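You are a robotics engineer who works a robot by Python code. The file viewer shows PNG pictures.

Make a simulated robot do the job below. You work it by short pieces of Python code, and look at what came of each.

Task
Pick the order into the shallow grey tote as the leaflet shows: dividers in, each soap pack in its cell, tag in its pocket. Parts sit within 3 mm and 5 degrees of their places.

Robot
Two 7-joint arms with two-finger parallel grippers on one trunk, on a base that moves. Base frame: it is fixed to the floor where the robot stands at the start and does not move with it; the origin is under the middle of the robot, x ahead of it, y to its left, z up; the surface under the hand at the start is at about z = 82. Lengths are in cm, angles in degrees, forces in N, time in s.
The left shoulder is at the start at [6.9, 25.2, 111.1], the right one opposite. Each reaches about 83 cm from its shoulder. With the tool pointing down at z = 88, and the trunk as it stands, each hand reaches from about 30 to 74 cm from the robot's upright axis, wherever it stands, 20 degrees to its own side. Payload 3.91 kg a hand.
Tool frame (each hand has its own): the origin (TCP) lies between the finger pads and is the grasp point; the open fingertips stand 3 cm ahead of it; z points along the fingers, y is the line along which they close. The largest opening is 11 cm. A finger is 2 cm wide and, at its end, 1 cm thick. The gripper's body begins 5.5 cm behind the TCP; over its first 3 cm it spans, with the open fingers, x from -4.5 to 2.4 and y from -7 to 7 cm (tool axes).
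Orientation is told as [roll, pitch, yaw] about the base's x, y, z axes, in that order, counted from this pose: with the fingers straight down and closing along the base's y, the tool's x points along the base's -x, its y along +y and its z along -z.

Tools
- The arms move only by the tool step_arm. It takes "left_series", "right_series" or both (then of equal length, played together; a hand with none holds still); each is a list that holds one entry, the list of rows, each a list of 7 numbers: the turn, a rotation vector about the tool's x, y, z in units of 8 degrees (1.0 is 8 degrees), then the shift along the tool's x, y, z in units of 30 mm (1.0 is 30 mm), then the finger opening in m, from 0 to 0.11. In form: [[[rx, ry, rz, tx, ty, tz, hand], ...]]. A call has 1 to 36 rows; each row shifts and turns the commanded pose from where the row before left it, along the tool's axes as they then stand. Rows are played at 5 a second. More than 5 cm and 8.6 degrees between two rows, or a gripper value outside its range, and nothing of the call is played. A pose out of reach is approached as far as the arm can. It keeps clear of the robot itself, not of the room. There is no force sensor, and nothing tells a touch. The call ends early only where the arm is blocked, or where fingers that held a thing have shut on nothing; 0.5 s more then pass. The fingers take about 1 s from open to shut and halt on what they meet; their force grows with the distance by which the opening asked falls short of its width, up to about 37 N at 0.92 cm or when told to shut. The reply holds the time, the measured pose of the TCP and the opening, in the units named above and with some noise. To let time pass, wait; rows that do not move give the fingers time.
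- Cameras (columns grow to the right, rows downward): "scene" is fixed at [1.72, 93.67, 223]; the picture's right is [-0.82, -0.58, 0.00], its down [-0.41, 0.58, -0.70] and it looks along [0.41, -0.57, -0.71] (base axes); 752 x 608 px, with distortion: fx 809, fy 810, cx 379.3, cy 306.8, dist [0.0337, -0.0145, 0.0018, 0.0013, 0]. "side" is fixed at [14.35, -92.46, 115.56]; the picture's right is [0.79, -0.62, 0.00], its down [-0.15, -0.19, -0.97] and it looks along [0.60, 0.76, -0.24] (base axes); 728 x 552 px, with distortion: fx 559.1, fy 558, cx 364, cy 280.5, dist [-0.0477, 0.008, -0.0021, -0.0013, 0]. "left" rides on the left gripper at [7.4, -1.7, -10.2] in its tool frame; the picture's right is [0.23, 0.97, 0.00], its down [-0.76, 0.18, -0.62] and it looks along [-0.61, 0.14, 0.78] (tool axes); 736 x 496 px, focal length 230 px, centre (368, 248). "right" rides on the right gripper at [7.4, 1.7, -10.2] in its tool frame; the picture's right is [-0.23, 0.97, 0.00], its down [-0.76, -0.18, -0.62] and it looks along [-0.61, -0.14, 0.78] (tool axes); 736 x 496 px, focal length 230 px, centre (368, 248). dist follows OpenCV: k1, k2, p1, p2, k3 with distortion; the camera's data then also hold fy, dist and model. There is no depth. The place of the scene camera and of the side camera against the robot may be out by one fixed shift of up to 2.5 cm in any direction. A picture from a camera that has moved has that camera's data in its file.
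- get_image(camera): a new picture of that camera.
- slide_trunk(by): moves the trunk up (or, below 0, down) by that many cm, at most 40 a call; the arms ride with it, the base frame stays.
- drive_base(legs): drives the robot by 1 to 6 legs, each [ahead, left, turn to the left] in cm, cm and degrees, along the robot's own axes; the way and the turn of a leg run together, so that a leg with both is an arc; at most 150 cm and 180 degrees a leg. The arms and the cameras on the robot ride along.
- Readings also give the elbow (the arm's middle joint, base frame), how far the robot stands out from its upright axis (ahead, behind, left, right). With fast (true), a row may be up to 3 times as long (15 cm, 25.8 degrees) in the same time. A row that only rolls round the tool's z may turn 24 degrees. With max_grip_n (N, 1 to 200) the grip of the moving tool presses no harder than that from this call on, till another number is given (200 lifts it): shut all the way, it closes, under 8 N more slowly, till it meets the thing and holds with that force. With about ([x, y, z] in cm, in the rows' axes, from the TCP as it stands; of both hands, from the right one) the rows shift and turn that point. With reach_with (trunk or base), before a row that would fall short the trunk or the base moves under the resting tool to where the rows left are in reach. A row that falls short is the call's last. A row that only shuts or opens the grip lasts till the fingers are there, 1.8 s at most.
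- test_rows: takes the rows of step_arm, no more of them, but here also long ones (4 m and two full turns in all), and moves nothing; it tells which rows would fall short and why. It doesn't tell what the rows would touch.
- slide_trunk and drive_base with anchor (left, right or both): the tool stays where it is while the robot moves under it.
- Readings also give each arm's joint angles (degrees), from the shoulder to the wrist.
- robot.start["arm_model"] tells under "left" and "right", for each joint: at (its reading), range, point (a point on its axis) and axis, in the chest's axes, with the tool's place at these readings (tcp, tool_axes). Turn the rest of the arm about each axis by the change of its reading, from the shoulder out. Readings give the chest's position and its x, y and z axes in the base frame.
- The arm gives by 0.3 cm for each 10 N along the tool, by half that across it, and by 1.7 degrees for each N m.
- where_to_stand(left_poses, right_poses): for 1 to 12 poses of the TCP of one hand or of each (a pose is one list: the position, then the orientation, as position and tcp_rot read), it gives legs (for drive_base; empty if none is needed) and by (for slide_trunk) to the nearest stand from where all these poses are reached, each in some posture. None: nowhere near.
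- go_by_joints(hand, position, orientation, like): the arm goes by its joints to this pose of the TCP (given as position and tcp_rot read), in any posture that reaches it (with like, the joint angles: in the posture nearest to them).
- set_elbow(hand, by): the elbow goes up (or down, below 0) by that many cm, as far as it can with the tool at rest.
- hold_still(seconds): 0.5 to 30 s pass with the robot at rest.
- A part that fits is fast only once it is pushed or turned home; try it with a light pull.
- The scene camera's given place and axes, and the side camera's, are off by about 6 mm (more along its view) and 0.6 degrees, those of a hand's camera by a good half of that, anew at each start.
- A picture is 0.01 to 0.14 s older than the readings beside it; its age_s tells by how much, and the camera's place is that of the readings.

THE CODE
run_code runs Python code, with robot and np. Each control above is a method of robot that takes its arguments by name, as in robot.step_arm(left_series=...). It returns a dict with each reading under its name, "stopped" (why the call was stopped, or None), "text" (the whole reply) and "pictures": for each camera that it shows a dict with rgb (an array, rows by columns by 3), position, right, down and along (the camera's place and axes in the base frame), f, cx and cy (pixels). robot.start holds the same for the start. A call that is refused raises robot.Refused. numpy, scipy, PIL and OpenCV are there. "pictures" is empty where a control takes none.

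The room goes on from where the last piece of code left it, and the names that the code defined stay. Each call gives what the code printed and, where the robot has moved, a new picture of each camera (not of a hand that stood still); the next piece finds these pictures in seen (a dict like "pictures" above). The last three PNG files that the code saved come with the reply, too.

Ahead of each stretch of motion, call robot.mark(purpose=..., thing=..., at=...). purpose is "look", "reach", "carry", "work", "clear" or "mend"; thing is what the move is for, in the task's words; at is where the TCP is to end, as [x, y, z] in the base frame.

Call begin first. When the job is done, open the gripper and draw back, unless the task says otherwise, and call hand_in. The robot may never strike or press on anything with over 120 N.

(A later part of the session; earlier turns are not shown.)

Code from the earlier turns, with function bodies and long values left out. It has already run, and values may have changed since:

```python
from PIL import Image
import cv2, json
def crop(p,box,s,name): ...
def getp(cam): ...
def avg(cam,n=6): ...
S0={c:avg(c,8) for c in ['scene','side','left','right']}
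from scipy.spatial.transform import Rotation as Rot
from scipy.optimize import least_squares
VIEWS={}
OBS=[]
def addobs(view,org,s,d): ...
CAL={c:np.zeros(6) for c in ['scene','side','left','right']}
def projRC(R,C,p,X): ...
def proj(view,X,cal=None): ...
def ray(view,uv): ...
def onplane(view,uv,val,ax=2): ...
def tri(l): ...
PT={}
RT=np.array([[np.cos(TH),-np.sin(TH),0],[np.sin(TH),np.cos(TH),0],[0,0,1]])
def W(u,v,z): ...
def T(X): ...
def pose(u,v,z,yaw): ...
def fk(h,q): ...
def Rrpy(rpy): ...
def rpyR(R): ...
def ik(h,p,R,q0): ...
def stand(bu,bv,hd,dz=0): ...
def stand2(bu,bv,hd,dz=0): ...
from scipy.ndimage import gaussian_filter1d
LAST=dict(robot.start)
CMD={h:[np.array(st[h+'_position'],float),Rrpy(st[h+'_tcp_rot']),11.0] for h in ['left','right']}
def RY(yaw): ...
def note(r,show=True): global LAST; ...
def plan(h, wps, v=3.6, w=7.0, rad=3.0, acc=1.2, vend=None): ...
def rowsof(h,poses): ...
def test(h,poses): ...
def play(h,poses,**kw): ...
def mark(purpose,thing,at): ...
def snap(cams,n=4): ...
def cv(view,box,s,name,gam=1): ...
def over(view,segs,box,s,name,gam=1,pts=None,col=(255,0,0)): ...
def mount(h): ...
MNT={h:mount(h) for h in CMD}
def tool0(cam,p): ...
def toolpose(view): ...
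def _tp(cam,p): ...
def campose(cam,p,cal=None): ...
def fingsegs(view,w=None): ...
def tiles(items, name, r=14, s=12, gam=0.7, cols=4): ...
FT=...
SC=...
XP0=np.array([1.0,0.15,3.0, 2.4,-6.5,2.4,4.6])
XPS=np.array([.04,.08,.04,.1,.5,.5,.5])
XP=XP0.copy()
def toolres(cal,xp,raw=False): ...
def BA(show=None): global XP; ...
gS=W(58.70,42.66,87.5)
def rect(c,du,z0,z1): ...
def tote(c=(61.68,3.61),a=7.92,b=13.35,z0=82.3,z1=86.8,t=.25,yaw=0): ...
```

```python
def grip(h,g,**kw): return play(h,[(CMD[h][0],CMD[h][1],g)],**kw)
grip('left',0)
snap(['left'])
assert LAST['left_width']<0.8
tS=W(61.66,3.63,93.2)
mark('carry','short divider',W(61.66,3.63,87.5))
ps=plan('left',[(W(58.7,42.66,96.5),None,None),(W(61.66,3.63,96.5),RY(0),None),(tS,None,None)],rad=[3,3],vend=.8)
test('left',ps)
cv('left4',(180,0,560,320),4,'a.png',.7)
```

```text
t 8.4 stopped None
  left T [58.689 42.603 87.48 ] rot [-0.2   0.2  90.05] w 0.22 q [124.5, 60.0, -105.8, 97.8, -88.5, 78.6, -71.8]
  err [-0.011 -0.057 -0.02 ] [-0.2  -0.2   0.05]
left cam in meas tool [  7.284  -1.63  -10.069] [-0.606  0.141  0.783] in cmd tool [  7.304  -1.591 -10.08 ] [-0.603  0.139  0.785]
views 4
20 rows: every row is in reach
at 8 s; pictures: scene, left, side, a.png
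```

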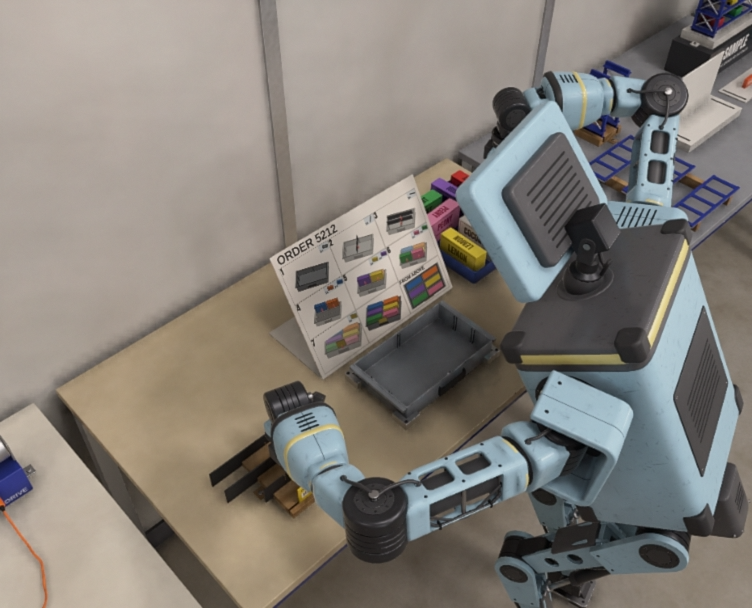

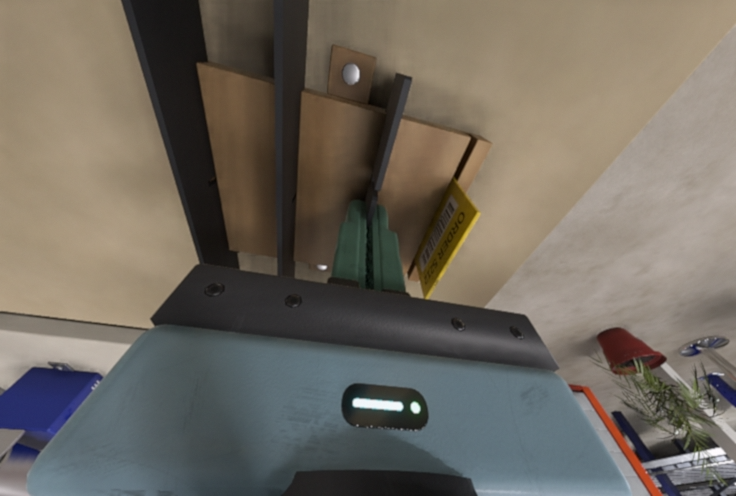

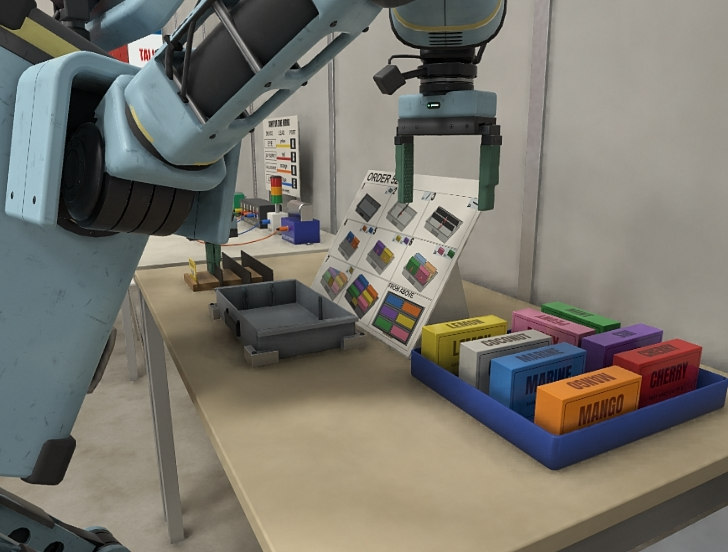

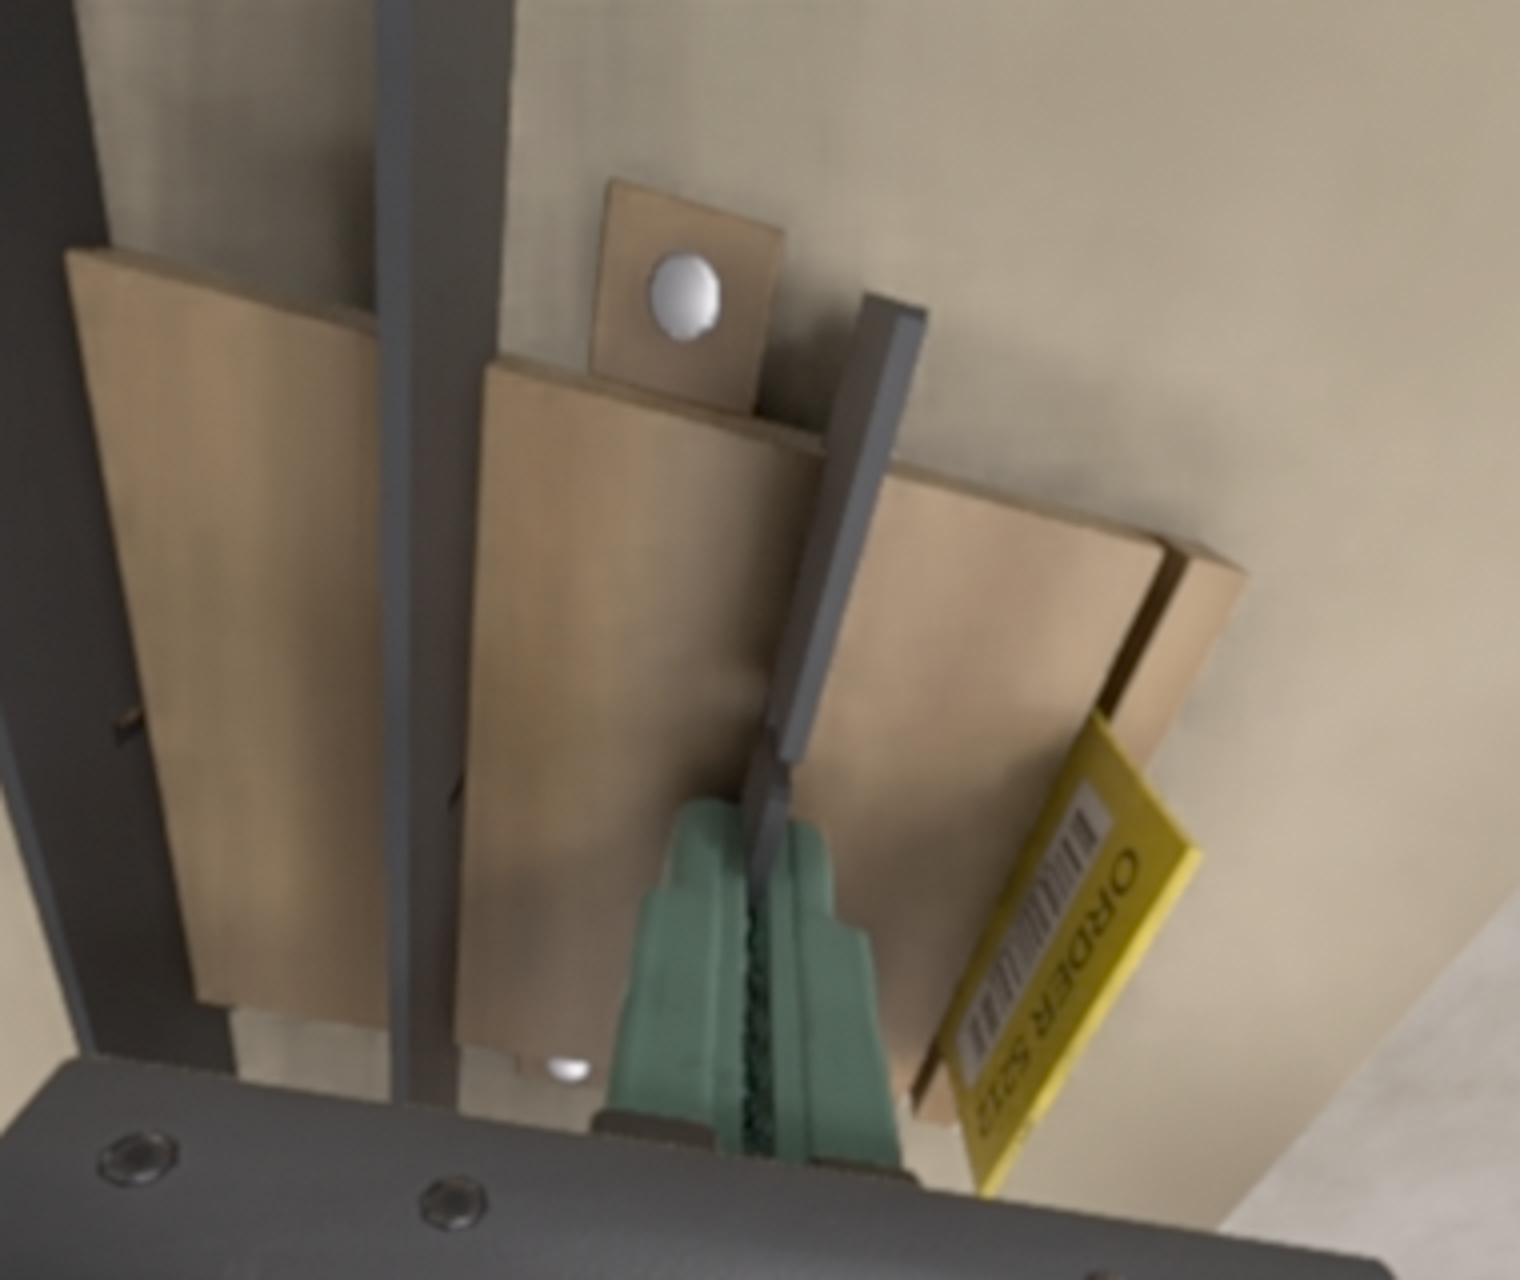

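```python
play('left',ps)
snap(['left','side','scene','right'])
print(T(toolpose('left5')[0]),rpyR(toolpose('left5')[1])+[0,0,11.15])
cv('left5',(60,0,736,320),2.3,'a.png',.6)
cv('left5',(300,30,490,150),8,'b.png',.6)
cv('right5',(500,0,736,200),6,'c.png',.6)
```

```text
t 12.8 stopped None
  left T [61.74   3.648 93.29 ] rot [-0.1  -0.1   0.35] w 0.22 q [127.3, 12.4, -96.9, 104.5, -83.3, 82.9, -107.5]
  err [0.08  0.018 0.09 ] [-0.1  -0.1   0.35]
left cam in meas tool [  7.47   -1.752 -10.17 ] [-0.606  0.142  0.783] in cmd tool [  7.397  -1.761 -10.25 ] [-0.607  0.144  0.782]
right cam in meas tool [  7.468   1.756 -10.29 ] [-0.608 -0.142  0.781] in cmd tool [  7.438   1.834 -10.321] [-0.608 -0.141  0.781]
views 5
[61.694  3.635 93.259] [-0.09  -0.084  0.303]
at 13 s; pictures: scene, left, side, a.png, b.png, c.png
```

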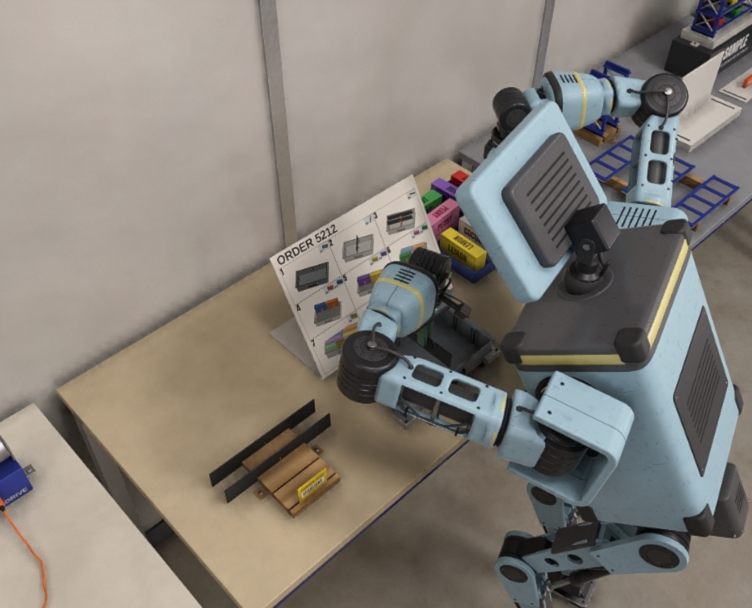

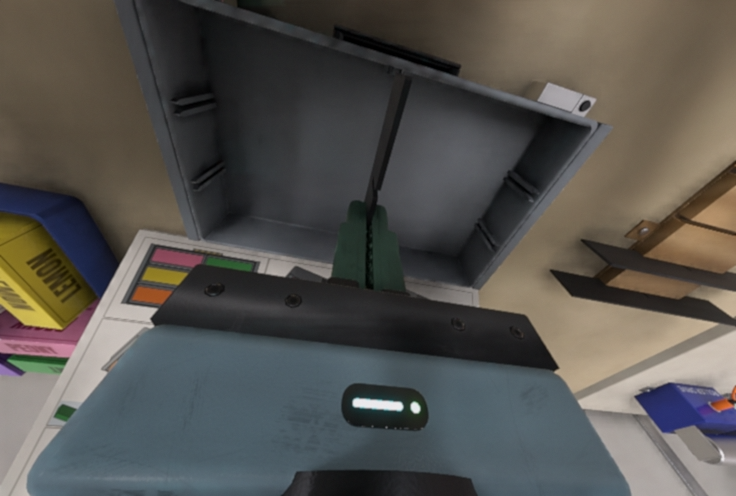

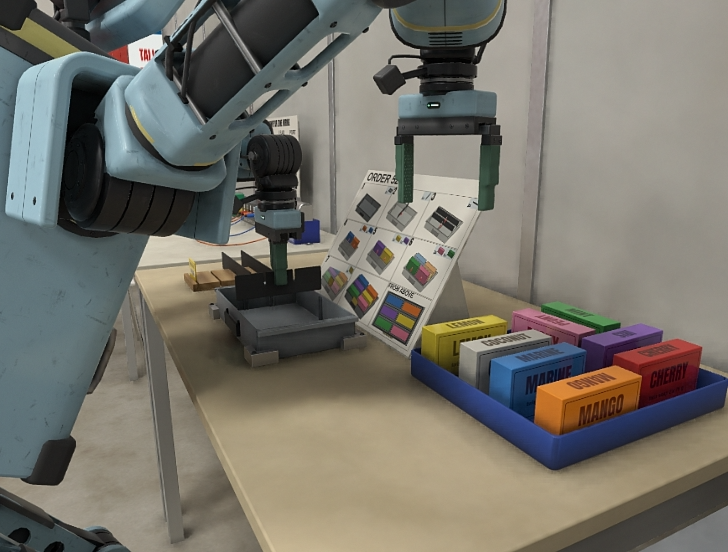

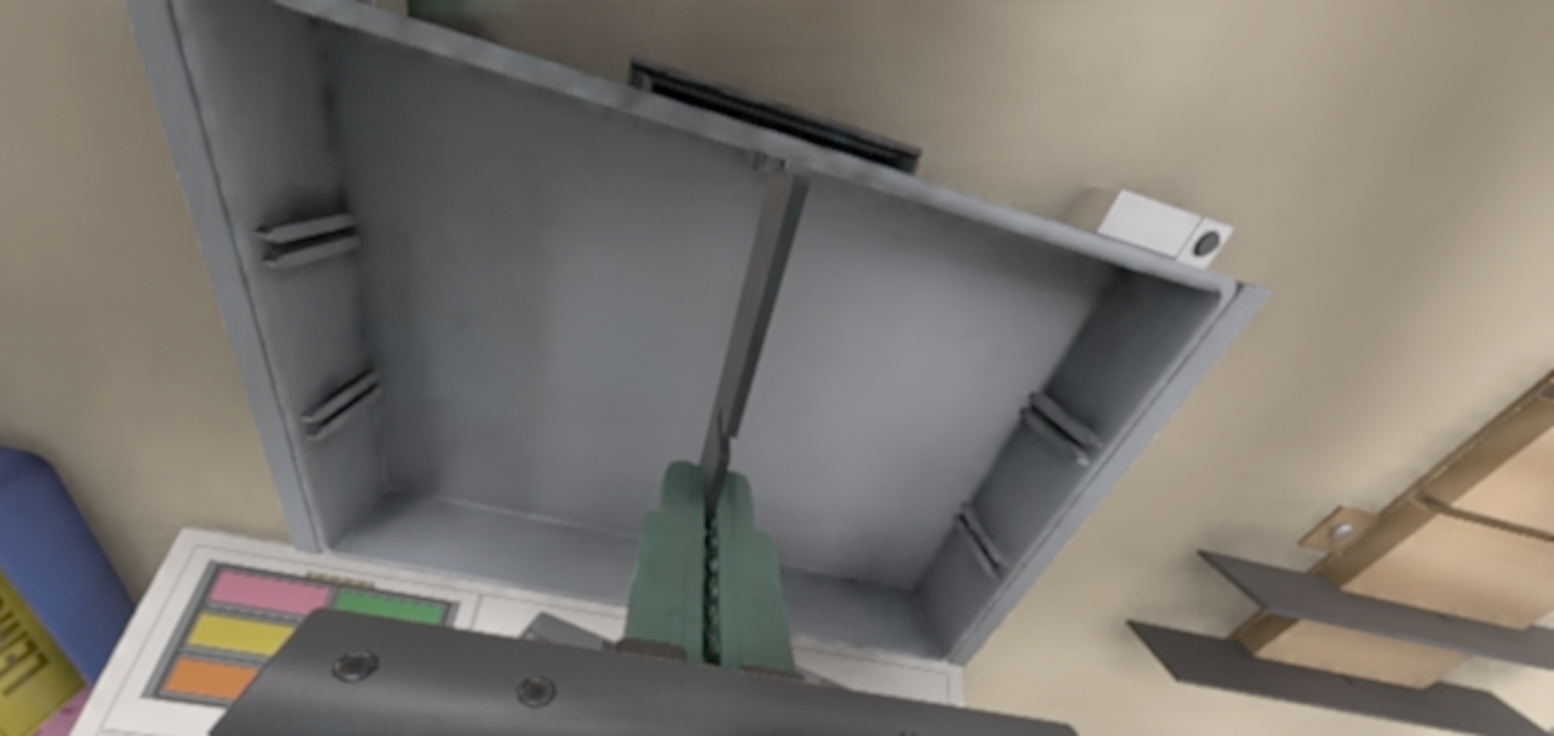

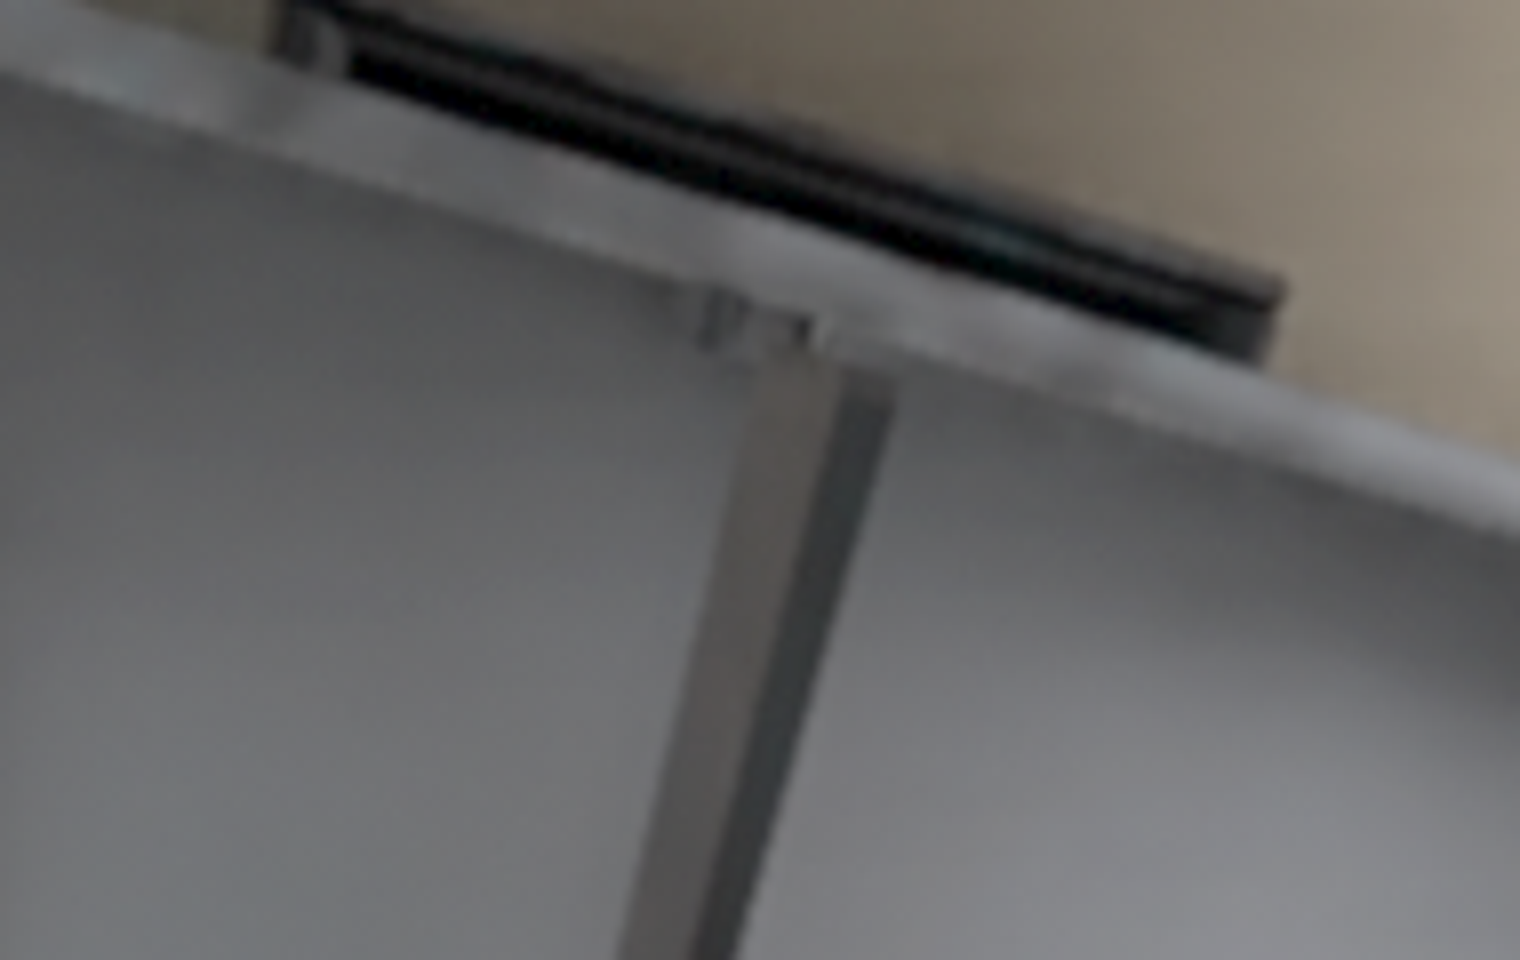

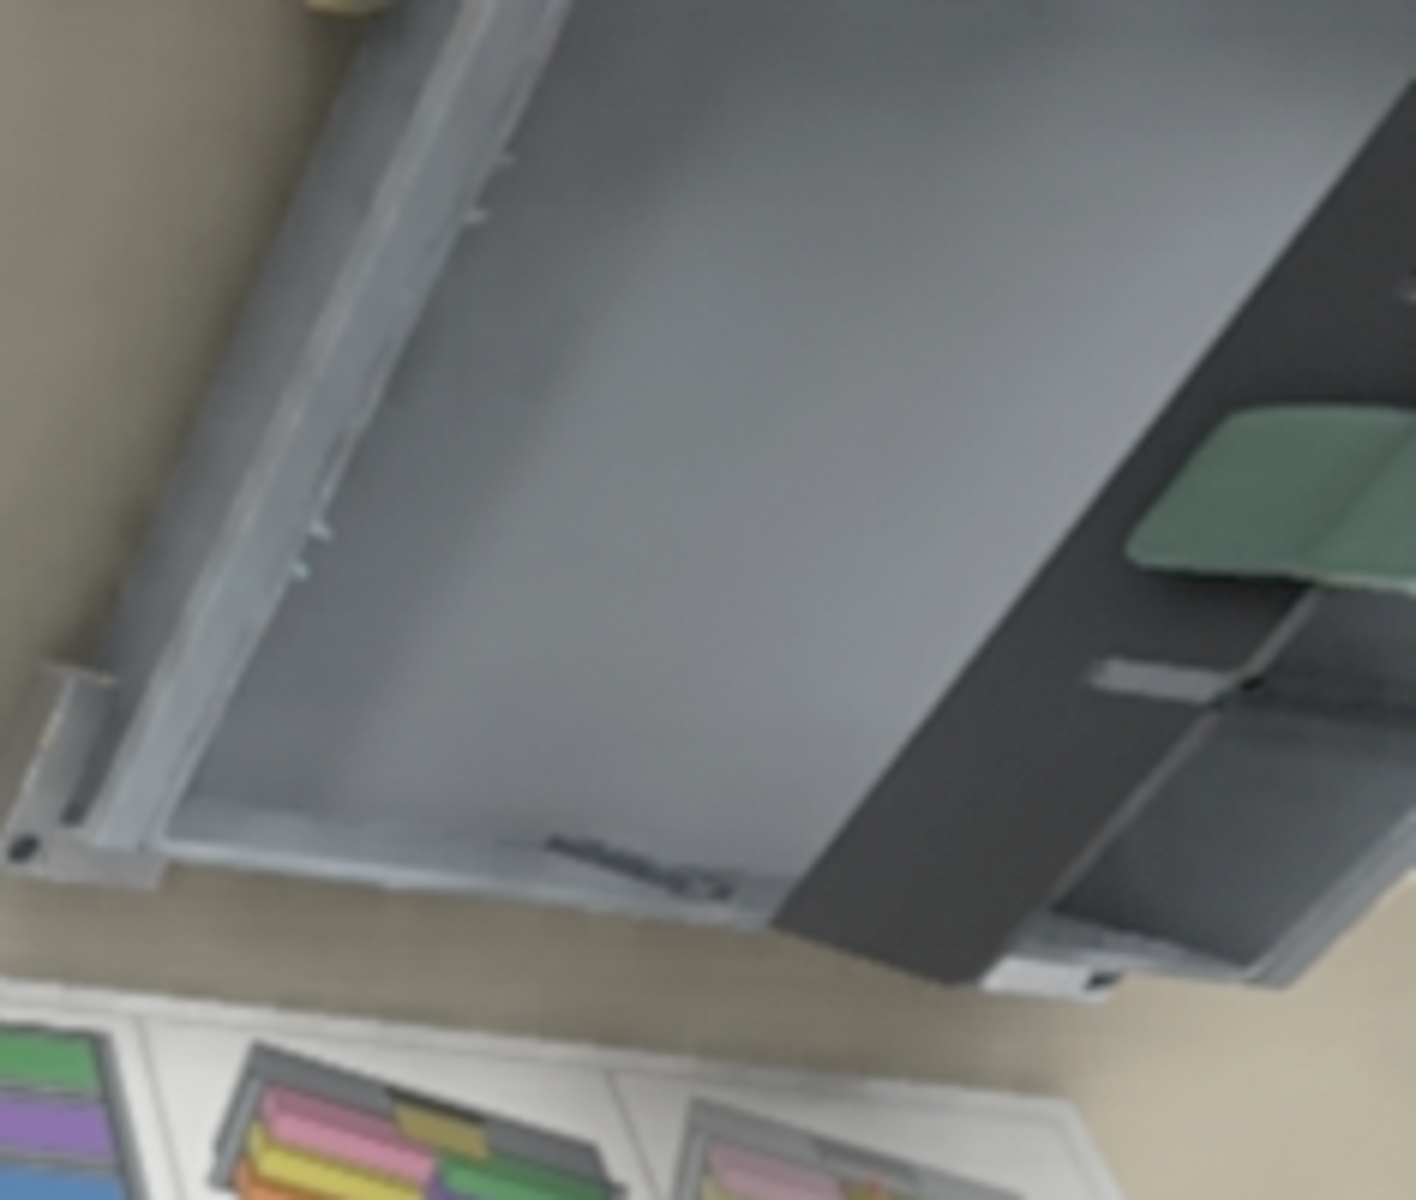

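```python
addobs('left5',(60,0),2.3,dict(sFL=(1207,244),L1br=(1198,551),L2br=(1126,620),L2tr=(1178,681),fBL=(916,589),oFL=(1271,293),oBL=(964,666),oBR=(297,550),lfBR=(186,529),e1=(1297,543),e2=(1337,506)))
addobs('right2',(490,0),6,dict(oBR=(152,848),oBL=(1344,989)))
addobs('right2',(500,0),6,dict(lfBL=(1072,1101)))
addobs('right0',(440,145),5,dict(oFL=(1238,171),oBL=(886,586)))
addobs('scene1',(400,160),8,dict(lfBR=(420,1015)))
addobs('side0',(200,270),8,dict(oBR=(1264,386)))
addobs('scene1',(340,295),9,dict(oFL=(574,1044),oBL=(89,645),oBR=(920,50)))
tiles([(o[0],o[2]) for o in OBS if o[0]=='left5'],'a.png',gam=.6)
def ortho(view,z,u0,u1,v0,v1,s,name=None,gam=.6,grid=1,stretch=False):
    U,V=np.meshgrid(u1-(np.arange(int((u1-u0)*s))+.5)/s,v1-(np.arange(int((v1-v0)*s))+.5)/s,indexing='ij')
    X=np.stack([U,V,U*0+z],-1).reshape(-1,3)@RT.T
    q=(proj(view,X)-.5).reshape(*U.shape,2).astype(np.float32)
    a=(255*(VIEWS[view][1]['rgb']/255.)**gam).astype(np.float32)
    im=cv2.remap(a,q[...,0],q[...,1],cv2.INTER_CUBIC)
    if stretch: lo,hi=np.percentile(im,[1,99]); im=(im-lo)/(hi-lo)*255
    im=np.clip(im,0,255).astype(np.uint8)
    if name:
        for u in np.arange(np.ceil(u0),u1,grid):
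            y=int((u1-u)*s);cv2.line(im,(0,y),(10,y),(255,255,0));cv2.putText(im,'%g'%u,(12,y+4),0,.4,(255,255,0))
        for v in np.arange(np.ceil(v0),v1,grid):
            x=int((v1-v)*s);cv2.line(im,(x,0),(x,10),(255,255,0));cv2.putText(im,'%g'%v,(x-8,22),0,.4,(255,255,0))
        Image.fromarray(im).save(name)
    return im
BA(lambda n:n[0] in 'sSLTfeo' or n[:2]=='lf')
print(T(toolpose('left5')[0]),rpyR(toolpose('left5')[1])+[0,0,11.15])
_=ortho('left5',87.0,52,71,-12,19,50,'b.png')
```

```text
scene [-0.232  0.091  0.002  0.27   0.908  1.252] +- [0.105 0.119 0.087 0.381 0.34  0.277]
side [ 0.025 -0.116  0.16   0.02   0.936  0.416] +- [0.088 0.061 0.096 0.11  0.142 0.143]
left [-0.345 -0.037 -0.068  0.17  -0.184 -0.606] +- [0.094 0.066 0.056 0.016 0.037 0.059]
right [ 0.251  0.078 -0.211  0.22  -0.198 -0.009] +- [0.107 0.069 0.056 0.017 0.038 0.057]
XP [ 0.961  0.136  2.995  2.324 -6.449  2.543  4.629] tool res max 2.7192274526740334
left0 rms 0.46 [ 0.002 -0.014  0.039  0.018  0.003  0.012] []
left1 rms 0.35 [-0.041 -0.006 -0.014 -0.004 -0.031  0.015] []
left2 rms 0.37 [ 0.017  0.013 -0.044 -0.014  0.054  0.004] []
left3 rms 0.19 [ 0.035  0.     0.043 -0.009 -0.003 -0.027] []
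left5 rms 0.29 [ 0.023 -0.045 -0.061  0.066  0.007  0.007] []
right0 rms 0.47 [-0.056  0.028  0.041 -0.01  -0.026  0.002] []
right2 rms 0.49 [-0.     0.02  -0.037 -0.038  0.001 -0.012] []
scene0 rms 0.33  []
scene1 rms 0.29  []
side0 rms 0.32  []
L1br [63.625 29.453 82.529] [0.064 0.073 0.098]
L1tl [63.594 55.878 86.787] [0.082 0.077 0.117]
L1tr [63.6   29.449 86.788] [0.068 0.07  0.092]
L2br [68.647 29.472 82.48 ] [0.073 0.071 0.101]
L2tl [68.617 55.864 86.819] [0.077 0.074 0.11 ]
L2tr [68.654 29.453 86.727] [0.067 0.07  0.091]
Sbr [58.513 34.913 82.639] [0.102 0.082 0.171]
Stl [58.617 50.432 86.632] [0.058 0.066 0.108]
Str [58.667 34.847 86.79 ] [0.04  0.042 0.11 ]
Ttl [53.635 46.154 87.977] [0.048 0.056 0.108]
Ttr [53.677 39.096 87.97 ] [0.038 0.042 0.082]
e1 [62.29  34.455 82.113] [0.043 0.045 0.101]
e2 [60.003 34.434 81.996] [0.042 0.045 0.101]
fBL [69.376 17.031 82.431] [0.075 0.074 0.099]
lfBR [ 74.824 -20.292  81.724] [0.337 0.547 0.508]
oBL [69.814 18.237 87.099] [0.066 0.063 0.089]
oBR [ 69.883 -11.031  87.012] [0.058 0.051 0.08 ]
oFL [53.366 18.172 87.176] [0.043 0.074 0.098]
sBR [ 70.63  -10.785  84.076] [0.082 0.078 0.114]
sFL [52.591 18.027 84.019] [0.043 0.059 0.087]
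sFR [ 52.605 -10.789  84.081] [0.06  0.052 0.087]
[61.758  3.654 93.266] [-0.059 -0.124  0.242]
at 13 s; pictures: a.png, b.png
```

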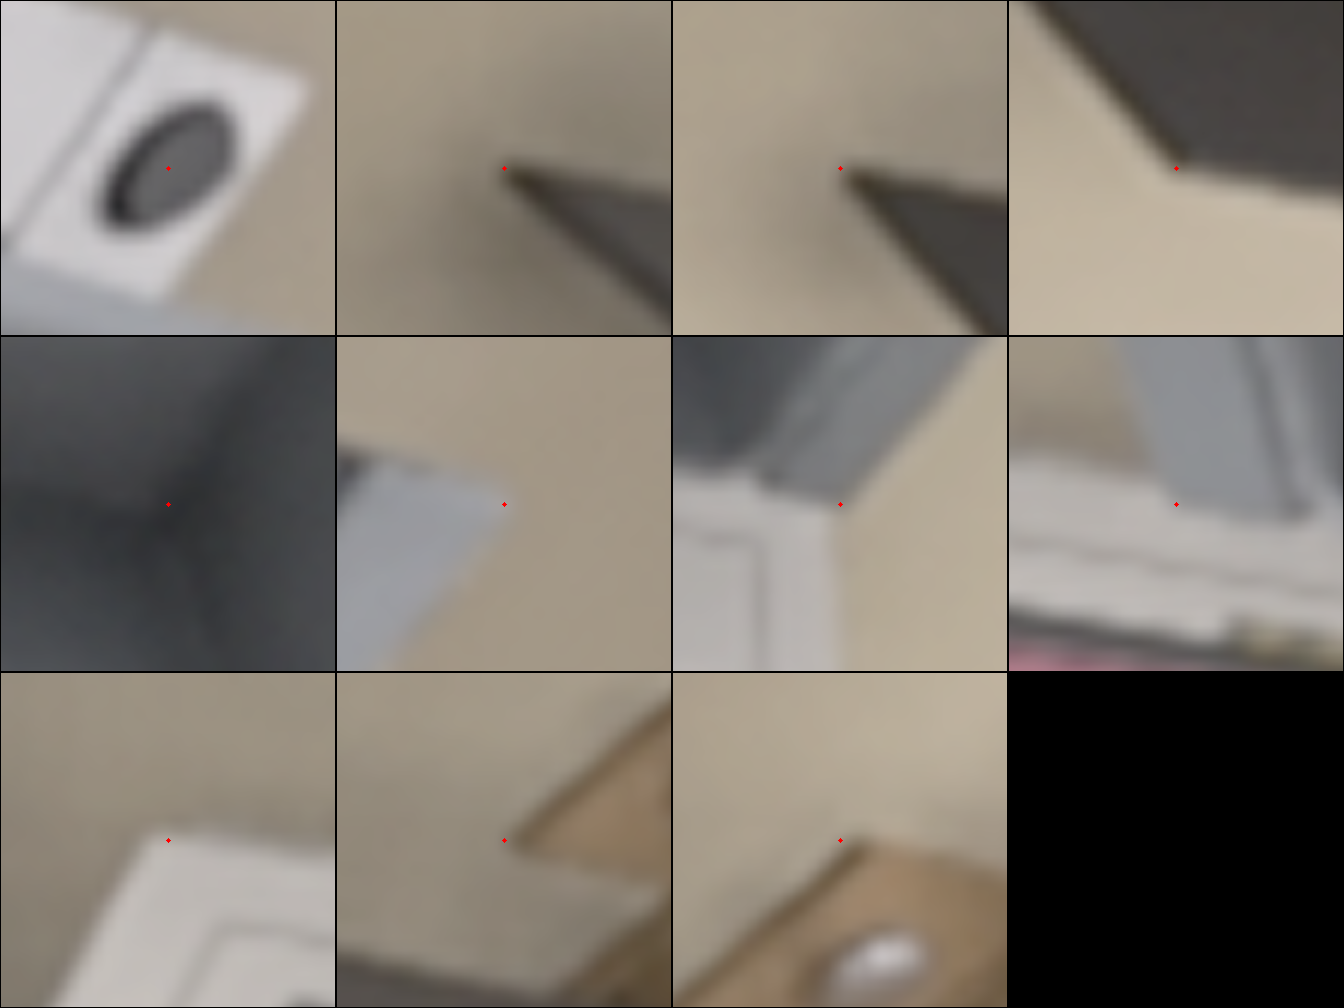

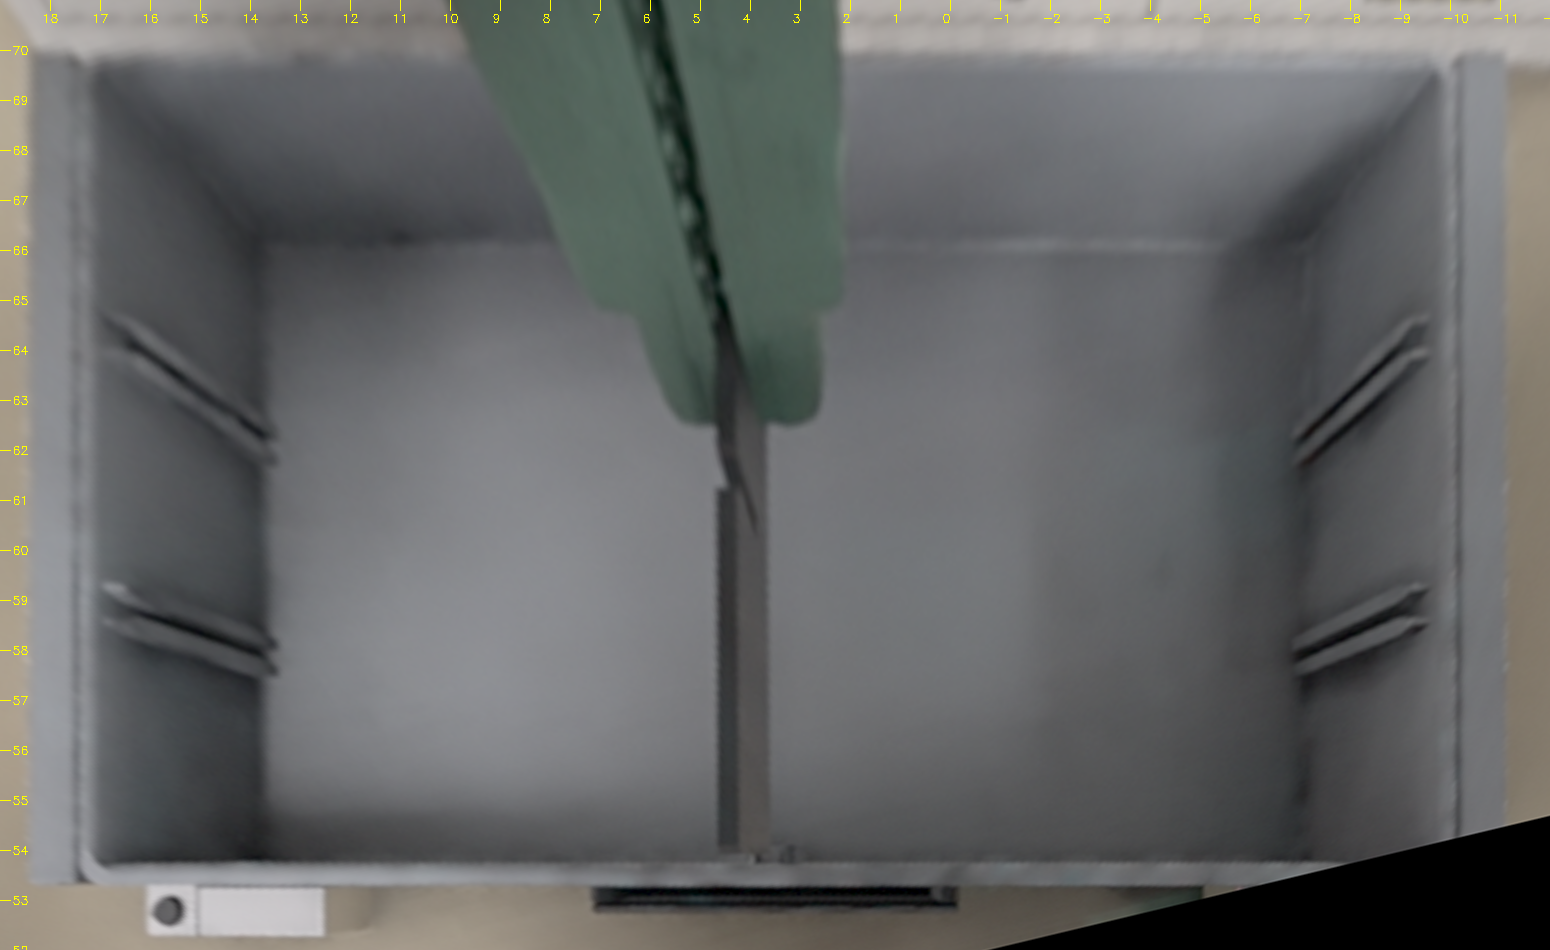

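```python
from scipy.ndimage import map_coordinates
def prof(view,A,B,D,half,n=30,step=.01,ch=None):
    # mean brightness profile across segment A-B (T frame), offset along D
    A,B,D=map(lambda a:np.array(a,float),(A,B,D)); s=np.arange(-half,half+1e-9,step)
    X=(np.linspace(A,B,n)[:,None]+s[None,:,None]*D).reshape(-1,3)@RT.T
    q=proj(view,X)-.5; a=VIEWS[view][1]['rgb'].astype(float)
    return s,np.stack([map_coordinates(a[...,k],[q[:,1],q[:,0]],order=1).reshape(n,-1).mean(0) for k in range(3)],1)
def edges(view,A,B,D,half,k=3,sig=2):
    s,p=prof(view,A,B,D,half); d=gaussian_filter1d(p,sig,axis=0,order=1); g=np.linalg.norm(d,axis=1)
    i=[j for j in range(1,len(g)-1) if g[j]>g[j-1] and g[j]>=g[j+1]]; i=sorted(sorted(i,key=lambda j:-g[j])[:k])
    c=(np.array(A)+B)/2@np.array(D)
    return [(round(float(c+s[j]),2),round(float(g[j]*np.sign(d[j].sum())),1)) for j in i]
EU,EV,EZ=np.eye(3)
z=87.1
for v in (-6,-2,10,14): print('front',v,edges('left5',(53.5,v-1,z),(53.5,v+1,z),EU,.6))
for v in (-7,-1,14): print('back',v,edges('left5',(69.6,v-1,z),(69.6,v+1,z),EU,.7),edges('right2',(69.6,v-1,z),(69.6,v+1,z),EU,.7))
for u in (56,62,68): print('sides',u,edges('left5',(u-1,17.6,z),(u+1,17.6,z),EV,1,4),edges('left5',(u-1,-10.4,z),(u+1,-10.4,z),EV,1,4))
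for u in (55,58): print('div',u,edges('left5',(u-.6,3.6,92.55),(u+.6,3.6,92.55),EV,.3,2))
for u in (55,61): print('divb',u,edges('left5',(u-.6,3.45,88.3),(u+.6,3.45,88.3),EV,.2,1))
print('near top end',T(onplane('left5',(300+868/8,30+375/8),92.55)))
def onT(view,uv,val,ax):
    C,d=ray(view,uv);C=T(C);d=T(d);return C+d*(val-C[ax])/d[ax]
print('far bottom',onT('right5',(500+770/6,926/6),88.3,2),'far top',onT('right5',(500+950/6,988/6),92.55,2))
print('notch',onT('right5',(500+1240/6,670/6),92.55,2),onT('right5',(500+1207/6,706/6),92.55,2))
over('side5',tote((61.6,3.65),7.87,13.3,82.5,87.1,.35)+rect((61.73,3.52),np.array([7.8,0]),88.3,92.55),(205,250,365,345),9,'a.png',.6)
_=ortho('left5',86.8,52.5,56,1,6.5,250,'b.png',stretch=True,grid=.5)
```

```text
front -6 [(53.32, 3.5), (53.45, 2.8), (53.75, -6.0)]
front -2 [(53.3, 4.9), (53.75, -4.5), (53.99, 0.4)]
front 10 [(52.99, -0.4), (53.32, 3.8), (53.73, -5.5)]
front 14 [(53.23, -11.9), (53.33, 4.3), (53.74, -8.8)]
back -7 [(69.51, 1.8), (69.89, 2.0), (70.27, -0.7)] [(68.93, 0.7), (69.57, 2.3), (69.92, -3.4)]
back -1 [(69.52, 0.9), (69.86, 2.9), (70.27, -0.5)] [(68.94, 2.0), (69.56, 2.1), (69.93, -2.5)]
back 14 [(69.66, 1.3), (69.8, 1.2), (70.27, -0.3)] [(69.18, 3.5), (69.56, 3.4), (69.89, -1.6)]
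sides 56 [(17.03, 2.7), (17.3, -2.5), (17.47, 3.1), (18.32, 1.1)] [(-11.03, -1.0), (-10.17, -3.2), (-10.03, 3.8), (-9.71, -0.9)]
sides 62 [(17.04, 1.9), (17.3, -1.2), (17.5, 2.0), (18.3, 1.4)] [(-11.08, 0.8), (-10.19, -3.1), (-10.04, 3.0), (-9.87, -1.0)]
sides 68 [(16.65, 0.3), (17.07, 1.6), (17.54, 0.8), (18.32, 2.8)] [(-11.03, -1.0), (-10.2, -2.7), (-10.03, 2.4), (-9.82, -1.9)]
div 55 [(3.47, -3.1), (3.76, 7.5)]
div 58 [(3.49, -2.9), (3.77, 9.0)]
divb 55 [(3.47, -2.0)]
divb 61 [(3.52, -4.0)]
near top end [53.91   3.577 92.55 ]
far bottom [69.631  3.873 88.3  ] far top [69.598  3.587 92.55 ]
notch [64.142  3.748 92.55 ] [64.691  3.729 92.55 ]
at 13 s; pictures: a.png, b.png
```

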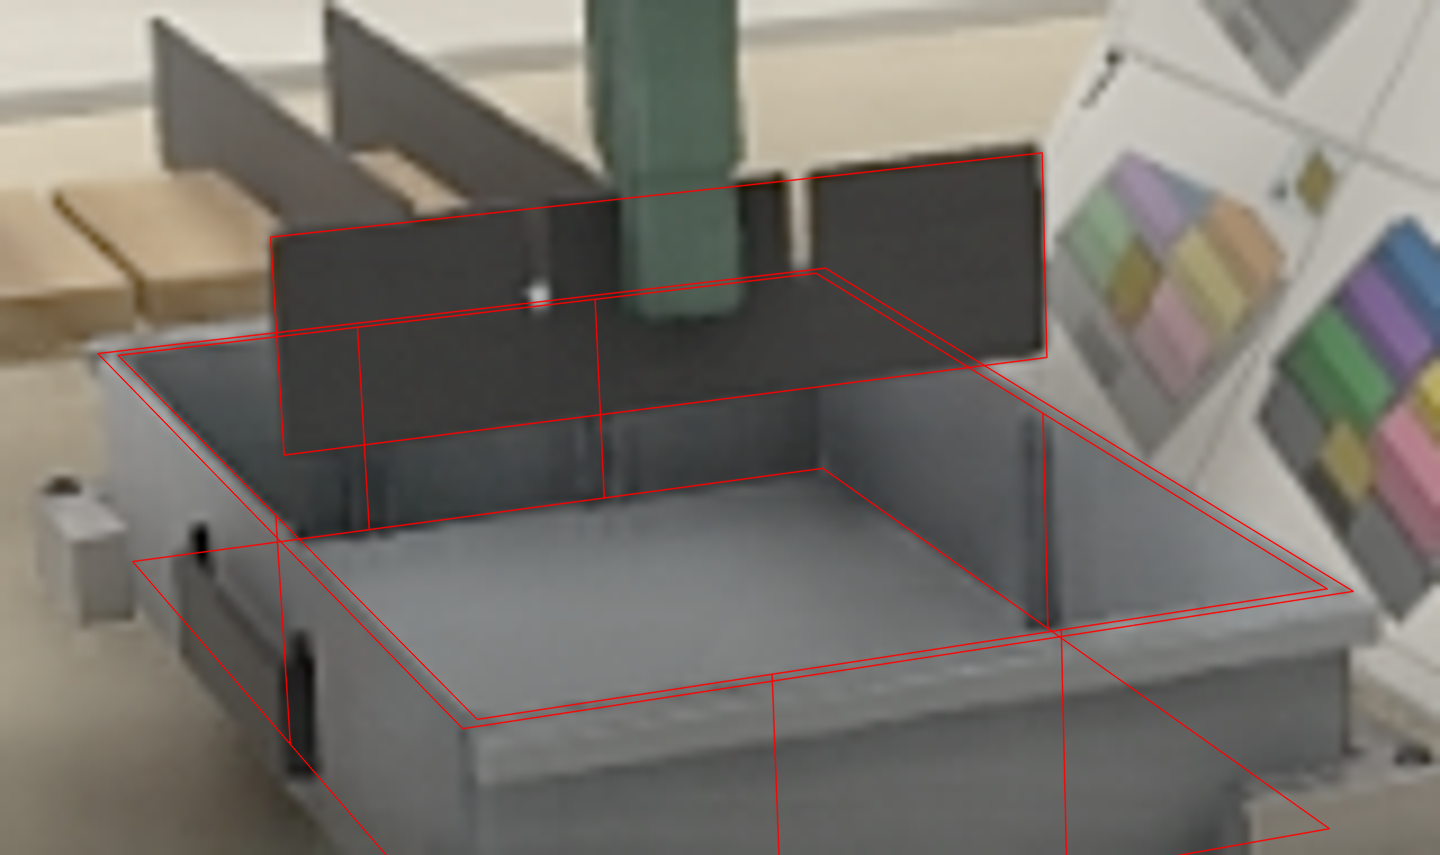

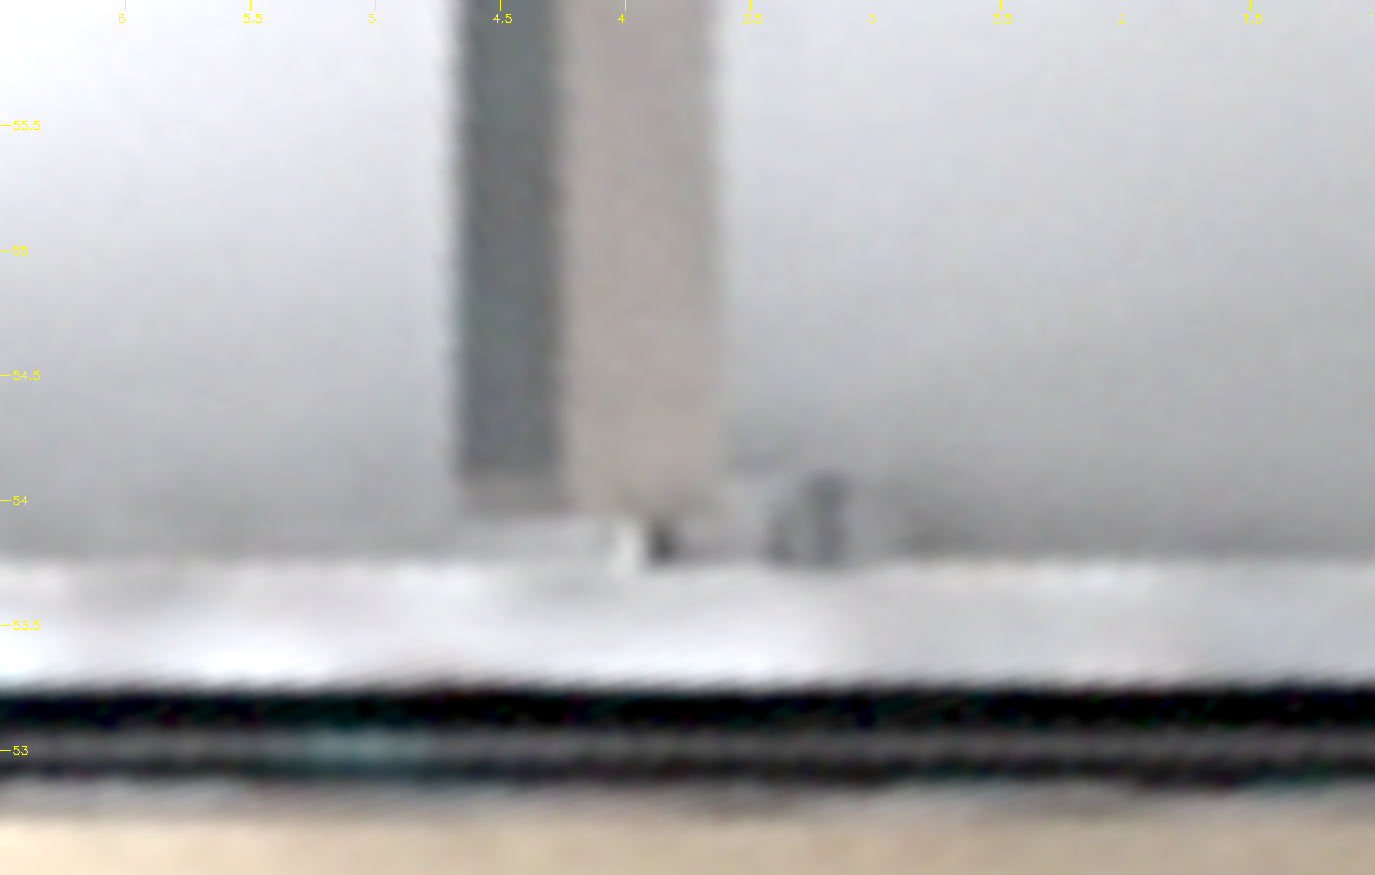

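```python
play('left',plan('left',[(W(61.56,3.63,92.6),RY(-.3),None),(W(61.56,3.63,91.0),None,None)],v=.7,rad=.2,acc=.5))
snap(['left','side','right'])
def tp(v): t,R=toolpose(v); print(v,T(t),rpyR(R)+[0,0,11.15])
tp('left6')
_=ortho('left6',86.8,52.5,56,1,6.5,200,'b.png',stretch=True,grid=.5)
cv('side6',(205,250,365,345),7,'a.png',.6)
cv('right6',(560,80,736,190),6,'c.png',.6)
```

```text
t 14.2 stopped None
  left T [61.557  3.592 91.18 ] rot [-0.1  -0.1  -0.15] w 0.22 q [125.3, 12.2, -98.5, 104.9, -85.7, 81.4, -107.4]
  err [-0.003 -0.038  0.18 ] [-0.1  -0.1   0.15]
left cam in meas tool [  7.566  -1.717 -10.23 ] [-0.607  0.142  0.782] in cmd tool [  7.582  -1.757 -10.4  ] [-0.608  0.142  0.781]
right cam in meas tool [  7.468   1.756 -10.3  ] [-0.607 -0.142  0.782] in cmd tool [  7.438   1.834 -10.321] [-0.608 -0.141  0.781]
views 6
left6 [61.467  3.597 91.182] [-0.095 -0.128 -0.175]
at 14 s; pictures: scene, left, side, b.png, a.png, c.png
```

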